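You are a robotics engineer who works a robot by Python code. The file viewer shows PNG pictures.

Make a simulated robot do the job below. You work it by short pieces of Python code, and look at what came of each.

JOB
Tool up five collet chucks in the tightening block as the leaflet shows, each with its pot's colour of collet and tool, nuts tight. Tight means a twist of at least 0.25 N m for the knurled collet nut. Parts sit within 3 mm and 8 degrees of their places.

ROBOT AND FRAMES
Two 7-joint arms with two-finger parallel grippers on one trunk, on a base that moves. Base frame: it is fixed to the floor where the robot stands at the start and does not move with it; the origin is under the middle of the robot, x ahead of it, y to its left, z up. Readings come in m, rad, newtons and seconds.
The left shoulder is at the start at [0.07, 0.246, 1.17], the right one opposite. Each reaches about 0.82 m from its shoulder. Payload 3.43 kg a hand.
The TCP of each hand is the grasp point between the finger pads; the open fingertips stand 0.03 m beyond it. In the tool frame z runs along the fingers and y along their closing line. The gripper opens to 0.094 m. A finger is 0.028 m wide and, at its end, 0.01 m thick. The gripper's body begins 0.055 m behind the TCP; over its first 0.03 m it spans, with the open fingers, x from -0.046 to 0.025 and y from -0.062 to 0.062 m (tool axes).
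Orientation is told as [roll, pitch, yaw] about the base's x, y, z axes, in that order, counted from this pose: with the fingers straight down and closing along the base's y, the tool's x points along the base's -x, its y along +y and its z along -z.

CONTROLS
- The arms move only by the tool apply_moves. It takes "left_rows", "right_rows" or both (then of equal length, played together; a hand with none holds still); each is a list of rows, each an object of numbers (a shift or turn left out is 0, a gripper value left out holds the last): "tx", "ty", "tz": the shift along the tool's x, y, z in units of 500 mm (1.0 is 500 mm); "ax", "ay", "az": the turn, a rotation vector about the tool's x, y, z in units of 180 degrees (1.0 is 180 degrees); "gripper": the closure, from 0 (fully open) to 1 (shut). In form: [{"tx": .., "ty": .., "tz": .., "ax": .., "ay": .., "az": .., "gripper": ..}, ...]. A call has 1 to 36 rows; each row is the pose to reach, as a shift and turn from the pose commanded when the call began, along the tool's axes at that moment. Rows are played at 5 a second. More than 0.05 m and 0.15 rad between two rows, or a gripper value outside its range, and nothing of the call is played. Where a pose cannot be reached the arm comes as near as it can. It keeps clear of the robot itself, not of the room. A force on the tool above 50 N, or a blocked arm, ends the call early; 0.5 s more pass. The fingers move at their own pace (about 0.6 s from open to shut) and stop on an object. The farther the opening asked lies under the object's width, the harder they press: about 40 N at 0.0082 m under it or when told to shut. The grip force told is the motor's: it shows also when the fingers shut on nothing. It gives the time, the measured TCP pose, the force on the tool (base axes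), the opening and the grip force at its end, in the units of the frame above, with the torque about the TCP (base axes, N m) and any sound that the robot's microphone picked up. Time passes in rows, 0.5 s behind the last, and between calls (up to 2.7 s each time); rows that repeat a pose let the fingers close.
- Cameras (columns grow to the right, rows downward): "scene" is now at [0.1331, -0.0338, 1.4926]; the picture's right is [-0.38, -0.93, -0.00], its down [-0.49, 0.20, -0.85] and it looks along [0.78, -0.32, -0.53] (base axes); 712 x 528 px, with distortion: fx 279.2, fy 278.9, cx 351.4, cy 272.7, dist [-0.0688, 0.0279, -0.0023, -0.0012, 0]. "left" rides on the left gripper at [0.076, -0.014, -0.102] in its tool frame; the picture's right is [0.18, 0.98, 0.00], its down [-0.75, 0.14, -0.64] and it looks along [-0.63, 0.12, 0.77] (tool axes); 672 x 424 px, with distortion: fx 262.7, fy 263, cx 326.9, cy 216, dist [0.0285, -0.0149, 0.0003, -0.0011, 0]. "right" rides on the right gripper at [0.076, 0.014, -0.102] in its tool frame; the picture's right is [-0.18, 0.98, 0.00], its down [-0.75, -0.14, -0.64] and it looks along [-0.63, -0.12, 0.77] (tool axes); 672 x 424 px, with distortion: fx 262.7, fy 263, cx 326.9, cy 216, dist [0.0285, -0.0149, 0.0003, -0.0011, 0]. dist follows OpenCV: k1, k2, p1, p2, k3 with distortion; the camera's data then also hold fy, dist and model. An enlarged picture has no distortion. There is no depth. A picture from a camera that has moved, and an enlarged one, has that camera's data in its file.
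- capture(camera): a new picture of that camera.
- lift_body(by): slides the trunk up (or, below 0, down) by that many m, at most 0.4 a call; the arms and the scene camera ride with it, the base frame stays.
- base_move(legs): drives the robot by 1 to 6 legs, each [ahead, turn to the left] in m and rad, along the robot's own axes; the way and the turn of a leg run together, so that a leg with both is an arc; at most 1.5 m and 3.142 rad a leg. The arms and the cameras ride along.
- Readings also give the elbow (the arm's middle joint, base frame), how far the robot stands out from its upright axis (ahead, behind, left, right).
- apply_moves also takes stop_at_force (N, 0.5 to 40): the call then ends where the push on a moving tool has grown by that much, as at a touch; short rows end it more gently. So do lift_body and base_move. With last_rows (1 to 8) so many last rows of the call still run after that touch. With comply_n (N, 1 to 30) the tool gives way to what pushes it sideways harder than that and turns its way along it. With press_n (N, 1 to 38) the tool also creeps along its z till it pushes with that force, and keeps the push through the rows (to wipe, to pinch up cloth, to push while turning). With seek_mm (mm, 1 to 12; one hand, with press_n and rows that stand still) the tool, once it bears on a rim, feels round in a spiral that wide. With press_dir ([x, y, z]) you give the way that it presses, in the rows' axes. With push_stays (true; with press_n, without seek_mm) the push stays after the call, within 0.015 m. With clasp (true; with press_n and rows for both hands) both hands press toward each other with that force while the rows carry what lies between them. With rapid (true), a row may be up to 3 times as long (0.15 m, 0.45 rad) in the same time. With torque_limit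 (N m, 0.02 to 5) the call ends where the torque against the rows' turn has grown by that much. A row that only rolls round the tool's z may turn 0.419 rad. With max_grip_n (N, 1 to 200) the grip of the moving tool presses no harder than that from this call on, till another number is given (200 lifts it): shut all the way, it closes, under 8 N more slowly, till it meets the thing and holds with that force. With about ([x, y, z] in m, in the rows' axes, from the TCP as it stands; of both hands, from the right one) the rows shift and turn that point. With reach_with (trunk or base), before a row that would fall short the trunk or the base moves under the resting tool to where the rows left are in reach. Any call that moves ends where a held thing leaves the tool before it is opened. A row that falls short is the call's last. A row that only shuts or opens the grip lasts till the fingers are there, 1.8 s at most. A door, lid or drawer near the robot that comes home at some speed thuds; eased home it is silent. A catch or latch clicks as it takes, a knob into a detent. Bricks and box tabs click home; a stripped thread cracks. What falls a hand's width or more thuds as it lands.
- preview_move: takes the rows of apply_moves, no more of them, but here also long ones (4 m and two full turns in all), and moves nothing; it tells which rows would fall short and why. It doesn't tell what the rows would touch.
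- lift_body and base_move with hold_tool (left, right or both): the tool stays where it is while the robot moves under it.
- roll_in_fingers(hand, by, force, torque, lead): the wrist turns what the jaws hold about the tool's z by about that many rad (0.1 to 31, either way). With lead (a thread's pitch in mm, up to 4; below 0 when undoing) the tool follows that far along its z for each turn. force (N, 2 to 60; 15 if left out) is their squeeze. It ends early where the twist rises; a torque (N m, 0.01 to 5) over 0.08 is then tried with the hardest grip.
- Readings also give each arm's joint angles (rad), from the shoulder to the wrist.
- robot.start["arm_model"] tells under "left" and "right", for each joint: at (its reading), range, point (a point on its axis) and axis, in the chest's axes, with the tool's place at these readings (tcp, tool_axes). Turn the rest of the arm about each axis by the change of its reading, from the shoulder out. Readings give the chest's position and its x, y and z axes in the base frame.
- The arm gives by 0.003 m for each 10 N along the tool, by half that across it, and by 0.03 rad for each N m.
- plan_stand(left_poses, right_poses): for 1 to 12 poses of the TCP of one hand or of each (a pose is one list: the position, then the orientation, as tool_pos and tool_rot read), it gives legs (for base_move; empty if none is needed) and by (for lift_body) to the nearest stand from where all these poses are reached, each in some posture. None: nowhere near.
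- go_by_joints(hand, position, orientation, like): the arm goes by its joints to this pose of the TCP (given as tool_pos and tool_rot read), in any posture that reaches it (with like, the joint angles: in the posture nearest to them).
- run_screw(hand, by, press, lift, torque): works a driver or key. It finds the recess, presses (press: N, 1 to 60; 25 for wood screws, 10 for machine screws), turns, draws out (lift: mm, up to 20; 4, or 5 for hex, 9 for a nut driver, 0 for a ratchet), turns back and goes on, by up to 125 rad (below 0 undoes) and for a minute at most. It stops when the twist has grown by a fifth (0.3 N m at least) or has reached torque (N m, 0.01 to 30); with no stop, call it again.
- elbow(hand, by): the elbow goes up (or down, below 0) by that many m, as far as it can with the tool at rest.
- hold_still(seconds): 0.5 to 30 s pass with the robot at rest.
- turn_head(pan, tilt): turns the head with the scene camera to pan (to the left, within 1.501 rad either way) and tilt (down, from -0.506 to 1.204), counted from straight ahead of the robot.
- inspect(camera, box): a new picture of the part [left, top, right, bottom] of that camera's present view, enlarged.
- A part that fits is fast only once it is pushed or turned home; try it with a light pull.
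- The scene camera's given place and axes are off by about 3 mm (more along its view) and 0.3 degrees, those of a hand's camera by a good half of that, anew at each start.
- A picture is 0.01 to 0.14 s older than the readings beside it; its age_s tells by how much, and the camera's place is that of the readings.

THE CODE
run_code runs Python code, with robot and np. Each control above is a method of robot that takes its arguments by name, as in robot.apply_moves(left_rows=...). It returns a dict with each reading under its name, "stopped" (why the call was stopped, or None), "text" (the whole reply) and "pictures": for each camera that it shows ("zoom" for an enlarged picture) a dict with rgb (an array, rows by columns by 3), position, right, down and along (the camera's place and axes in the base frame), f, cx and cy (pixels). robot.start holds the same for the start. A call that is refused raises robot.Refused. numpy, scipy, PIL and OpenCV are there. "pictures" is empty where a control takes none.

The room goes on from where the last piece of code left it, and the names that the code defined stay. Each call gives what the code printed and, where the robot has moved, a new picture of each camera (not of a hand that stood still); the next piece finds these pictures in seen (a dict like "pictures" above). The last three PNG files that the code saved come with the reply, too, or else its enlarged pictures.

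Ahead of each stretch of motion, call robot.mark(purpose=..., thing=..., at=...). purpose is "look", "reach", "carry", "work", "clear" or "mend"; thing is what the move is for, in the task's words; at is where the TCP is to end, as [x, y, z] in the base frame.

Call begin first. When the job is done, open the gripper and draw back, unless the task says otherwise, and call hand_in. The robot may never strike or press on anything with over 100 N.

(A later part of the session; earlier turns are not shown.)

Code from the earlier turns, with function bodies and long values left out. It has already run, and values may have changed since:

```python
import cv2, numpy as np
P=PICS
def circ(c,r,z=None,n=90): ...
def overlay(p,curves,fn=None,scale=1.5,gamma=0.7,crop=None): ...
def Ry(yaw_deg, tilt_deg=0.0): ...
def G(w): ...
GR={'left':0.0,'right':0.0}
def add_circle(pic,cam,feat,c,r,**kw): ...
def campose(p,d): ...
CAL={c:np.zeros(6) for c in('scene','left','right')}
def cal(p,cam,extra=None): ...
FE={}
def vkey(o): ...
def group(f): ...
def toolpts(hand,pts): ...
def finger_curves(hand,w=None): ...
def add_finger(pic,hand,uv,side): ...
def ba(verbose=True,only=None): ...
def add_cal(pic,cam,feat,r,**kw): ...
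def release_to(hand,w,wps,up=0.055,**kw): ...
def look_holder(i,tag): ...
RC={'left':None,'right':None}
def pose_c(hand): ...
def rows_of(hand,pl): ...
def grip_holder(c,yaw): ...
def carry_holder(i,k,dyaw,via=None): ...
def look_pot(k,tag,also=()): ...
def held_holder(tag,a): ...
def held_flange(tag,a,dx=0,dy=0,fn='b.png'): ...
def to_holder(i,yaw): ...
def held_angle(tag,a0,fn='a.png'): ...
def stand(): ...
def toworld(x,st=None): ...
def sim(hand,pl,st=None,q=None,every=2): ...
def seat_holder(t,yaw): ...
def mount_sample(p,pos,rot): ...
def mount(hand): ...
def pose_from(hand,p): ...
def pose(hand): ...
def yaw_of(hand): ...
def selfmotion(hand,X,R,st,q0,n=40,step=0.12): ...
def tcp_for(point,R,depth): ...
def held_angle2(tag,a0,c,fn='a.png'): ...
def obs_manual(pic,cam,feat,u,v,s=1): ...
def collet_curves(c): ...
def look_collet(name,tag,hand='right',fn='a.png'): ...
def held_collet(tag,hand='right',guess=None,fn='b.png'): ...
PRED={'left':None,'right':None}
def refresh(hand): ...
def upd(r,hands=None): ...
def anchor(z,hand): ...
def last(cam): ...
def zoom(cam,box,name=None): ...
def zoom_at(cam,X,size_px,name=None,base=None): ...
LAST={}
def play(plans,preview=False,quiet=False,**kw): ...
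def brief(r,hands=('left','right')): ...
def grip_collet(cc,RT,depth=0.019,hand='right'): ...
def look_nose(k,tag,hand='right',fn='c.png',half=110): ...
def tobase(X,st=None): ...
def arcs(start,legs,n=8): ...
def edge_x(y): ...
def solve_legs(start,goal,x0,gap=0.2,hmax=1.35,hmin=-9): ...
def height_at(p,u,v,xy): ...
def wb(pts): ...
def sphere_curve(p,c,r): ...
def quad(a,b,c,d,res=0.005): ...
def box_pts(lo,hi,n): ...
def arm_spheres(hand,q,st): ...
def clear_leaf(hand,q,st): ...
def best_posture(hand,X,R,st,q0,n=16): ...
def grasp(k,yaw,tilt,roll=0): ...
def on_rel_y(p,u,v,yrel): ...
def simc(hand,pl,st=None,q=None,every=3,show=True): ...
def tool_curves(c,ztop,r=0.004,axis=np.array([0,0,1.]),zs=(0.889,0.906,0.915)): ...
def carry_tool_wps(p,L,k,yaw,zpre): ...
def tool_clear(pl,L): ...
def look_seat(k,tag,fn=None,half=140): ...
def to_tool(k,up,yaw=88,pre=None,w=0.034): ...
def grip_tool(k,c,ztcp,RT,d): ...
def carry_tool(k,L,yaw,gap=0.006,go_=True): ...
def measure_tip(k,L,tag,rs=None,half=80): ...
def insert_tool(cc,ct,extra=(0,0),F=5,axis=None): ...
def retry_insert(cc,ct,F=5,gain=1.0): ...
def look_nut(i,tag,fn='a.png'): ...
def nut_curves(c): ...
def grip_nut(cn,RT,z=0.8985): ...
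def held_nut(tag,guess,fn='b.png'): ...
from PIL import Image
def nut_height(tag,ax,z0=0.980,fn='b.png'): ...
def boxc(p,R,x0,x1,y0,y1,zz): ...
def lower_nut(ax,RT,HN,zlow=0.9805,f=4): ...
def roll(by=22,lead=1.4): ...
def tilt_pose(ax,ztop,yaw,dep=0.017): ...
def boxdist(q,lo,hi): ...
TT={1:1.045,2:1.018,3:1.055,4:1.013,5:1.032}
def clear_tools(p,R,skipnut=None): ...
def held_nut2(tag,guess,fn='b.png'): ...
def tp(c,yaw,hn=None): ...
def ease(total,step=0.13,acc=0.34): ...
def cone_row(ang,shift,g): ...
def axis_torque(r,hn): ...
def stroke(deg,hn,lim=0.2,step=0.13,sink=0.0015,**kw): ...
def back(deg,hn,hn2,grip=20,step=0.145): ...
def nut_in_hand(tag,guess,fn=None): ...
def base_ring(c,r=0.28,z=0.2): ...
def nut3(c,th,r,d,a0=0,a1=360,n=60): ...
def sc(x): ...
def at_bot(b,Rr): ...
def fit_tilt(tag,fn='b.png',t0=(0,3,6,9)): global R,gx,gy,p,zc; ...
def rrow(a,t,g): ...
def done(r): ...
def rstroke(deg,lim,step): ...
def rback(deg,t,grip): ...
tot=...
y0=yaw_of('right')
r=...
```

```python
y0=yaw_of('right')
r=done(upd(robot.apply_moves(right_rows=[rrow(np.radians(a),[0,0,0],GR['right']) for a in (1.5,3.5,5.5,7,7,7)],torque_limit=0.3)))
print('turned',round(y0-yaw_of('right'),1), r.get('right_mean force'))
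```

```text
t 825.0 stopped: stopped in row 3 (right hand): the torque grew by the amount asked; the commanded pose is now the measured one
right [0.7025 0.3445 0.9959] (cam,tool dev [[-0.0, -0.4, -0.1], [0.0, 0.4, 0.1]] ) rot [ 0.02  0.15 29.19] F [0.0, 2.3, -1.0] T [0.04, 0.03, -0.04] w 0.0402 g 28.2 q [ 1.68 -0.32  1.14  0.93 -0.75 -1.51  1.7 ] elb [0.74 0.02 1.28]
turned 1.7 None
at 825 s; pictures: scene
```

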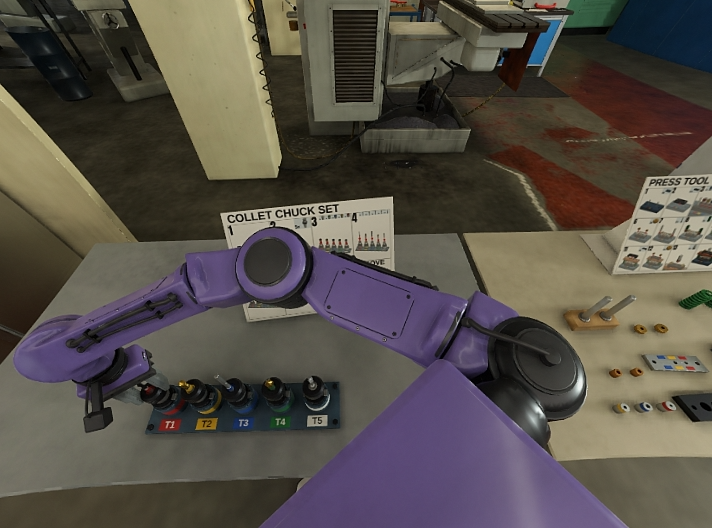

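```python
p,R=pose('right'); Xe=np.array([0.64,0.27,1.18])
pl=release_to('right',0.062,[(p+[-0.003,-0.003,0.115],R,G(0.08)),(Xe,Ry(40),0.0)],up=0.06,blend=0.03)
play({'right':pl},preview=True)
print([float(min(clear_tools(a,b,skipnut=1).values())) for a,b,_ in pl])
robot.mark(purpose='clear',thing='collet nut',at=[float(v) for v in Xe])
r=play({'right':pl},max_grip_n=200)
P['fin']=last('scene'); z=zoom_at('scene',np.r_[FE['S3'][:2],0.97],250,'finz',P['fin']); Image.fromarray((255*(z['rgb']/255.)**0.6).astype('uint8')).save('a.png')
P['finl']=last('left'); z=zoom_at('left',np.r_[FE['S2'][:2],0.97],170,'finlz',P['finl']); Image.fromarray((255*(z['rgb'][::-1,::-1]/255.)**0.6).astype('uint8')).save('b.png')
```

```text
10 rows; every row is in reach
[2.9, 9.6, 22.4, 24.8, 28.1, 49.7, 77.0, 99.8, 105.0, 107.6]
t 828.6 stopped: None
right [0.639  0.271  1.1796] (cam,tool dev [[-1.4, -0.2, -0.3], [0.6, 0.9, -0.1]] ) rot [ 0.04 -0.05 40.24] F [-0.2, -0.2, -0.1] T [0.01, 0.0, -0.05] w 0.0941 g 0.0 q [ 2.09 -0.08  1.39  1.44 -0.49 -1.74  1.86] elb [ 0.76 -0.04  1.4 ]
at 829 s; pictures: scene, right, a.png, b.png
```

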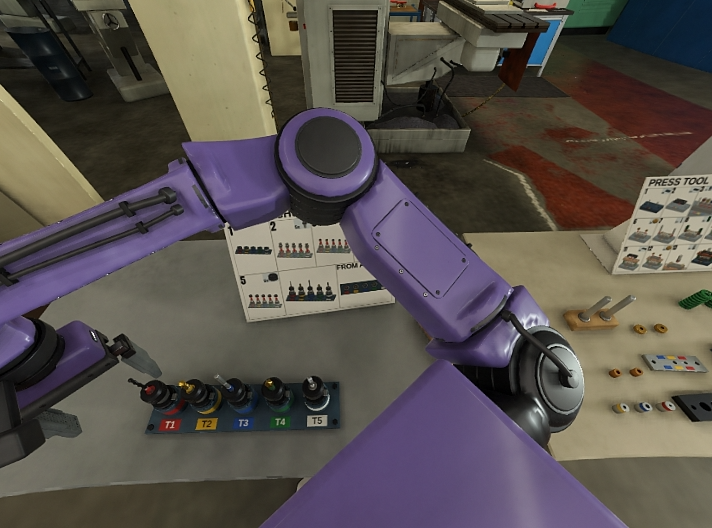

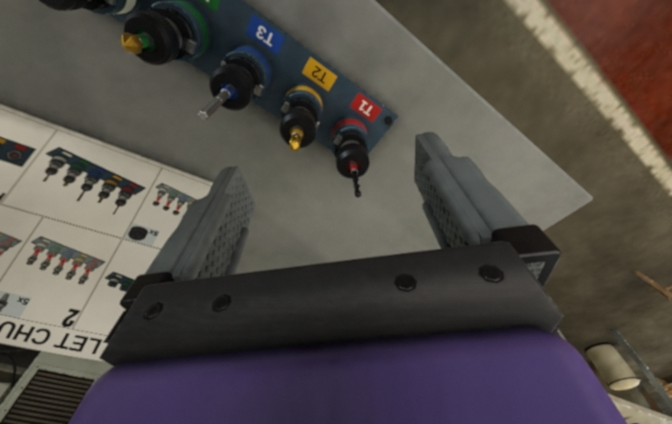

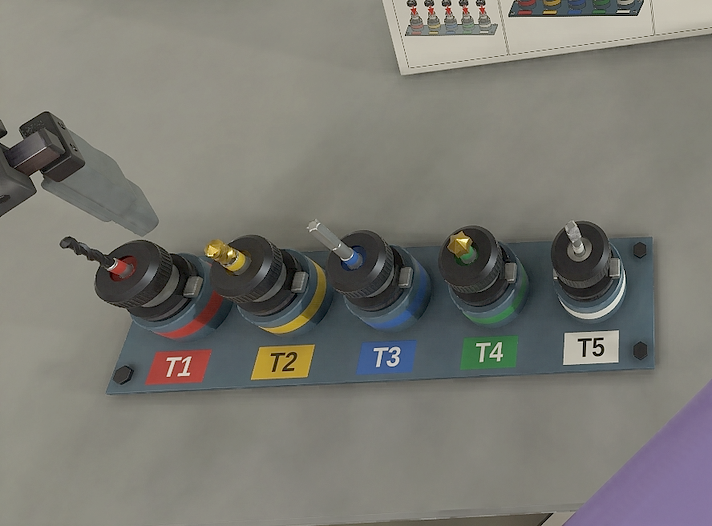

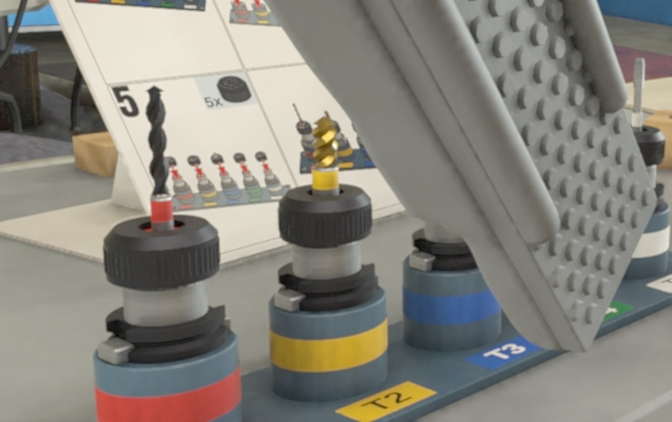

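```python
cv=[]
for k in range(1,6):
    c=np.r_[FE['S%d'%k][:2],0.9792]; cv+=[circ(c,0.009),(circ(c,0.0215,c[2]-0.005),(0,255,0)),(circ(np.r_[c[:2],TT[k]],0.003),(255,0,255))]
P['finr']=last('right'); z=zoom_at('right',np.r_[FE['S2'][:2]+[0,-0.04],0.99],330,'finrz',P['finr'])
overlay(cal(z,'right'),cv,'a.png',gamma=0.6,scale=1.5)
overlay(cal(P['finz'],'scene') if 'scene' in CAL else P['finz'],cv,'b.png',gamma=0.6,scale=1.5)
z=zoom('right',[0,120,190,240],'finleaf'); Image.fromarray((255*(z['rgb'][::-1,::-1]/255.)**0.7).astype('uint8')).save('c.png')
```

```text
at 829 s; pictures: a.png, b.png, c.png
```

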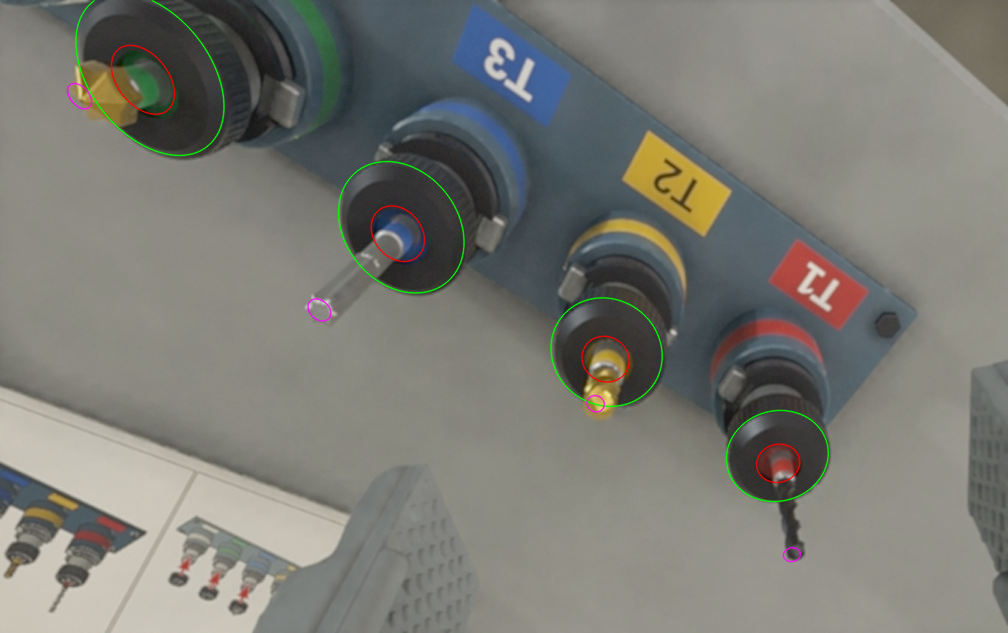

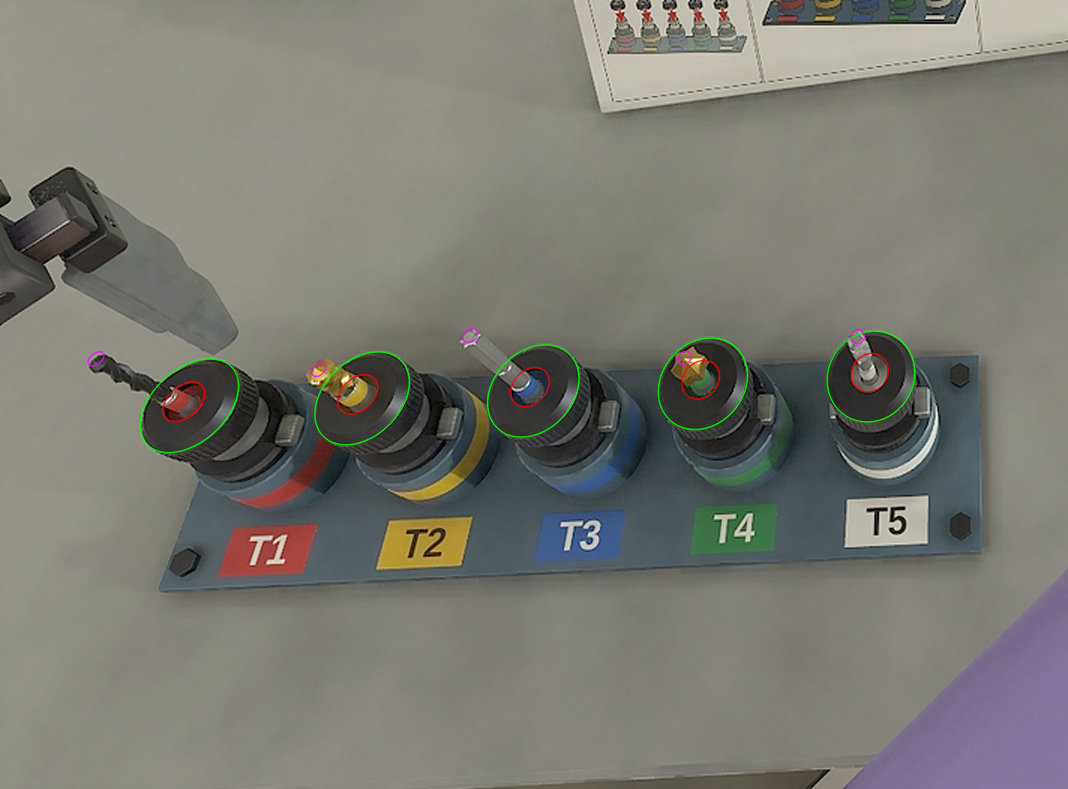

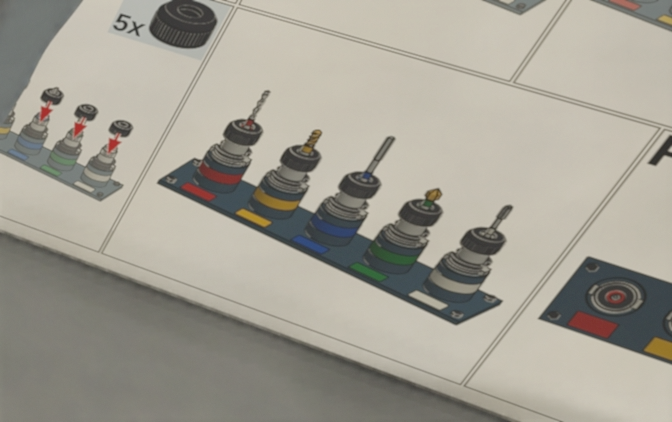

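Request:
hand_in()

```text
Handed in.
```

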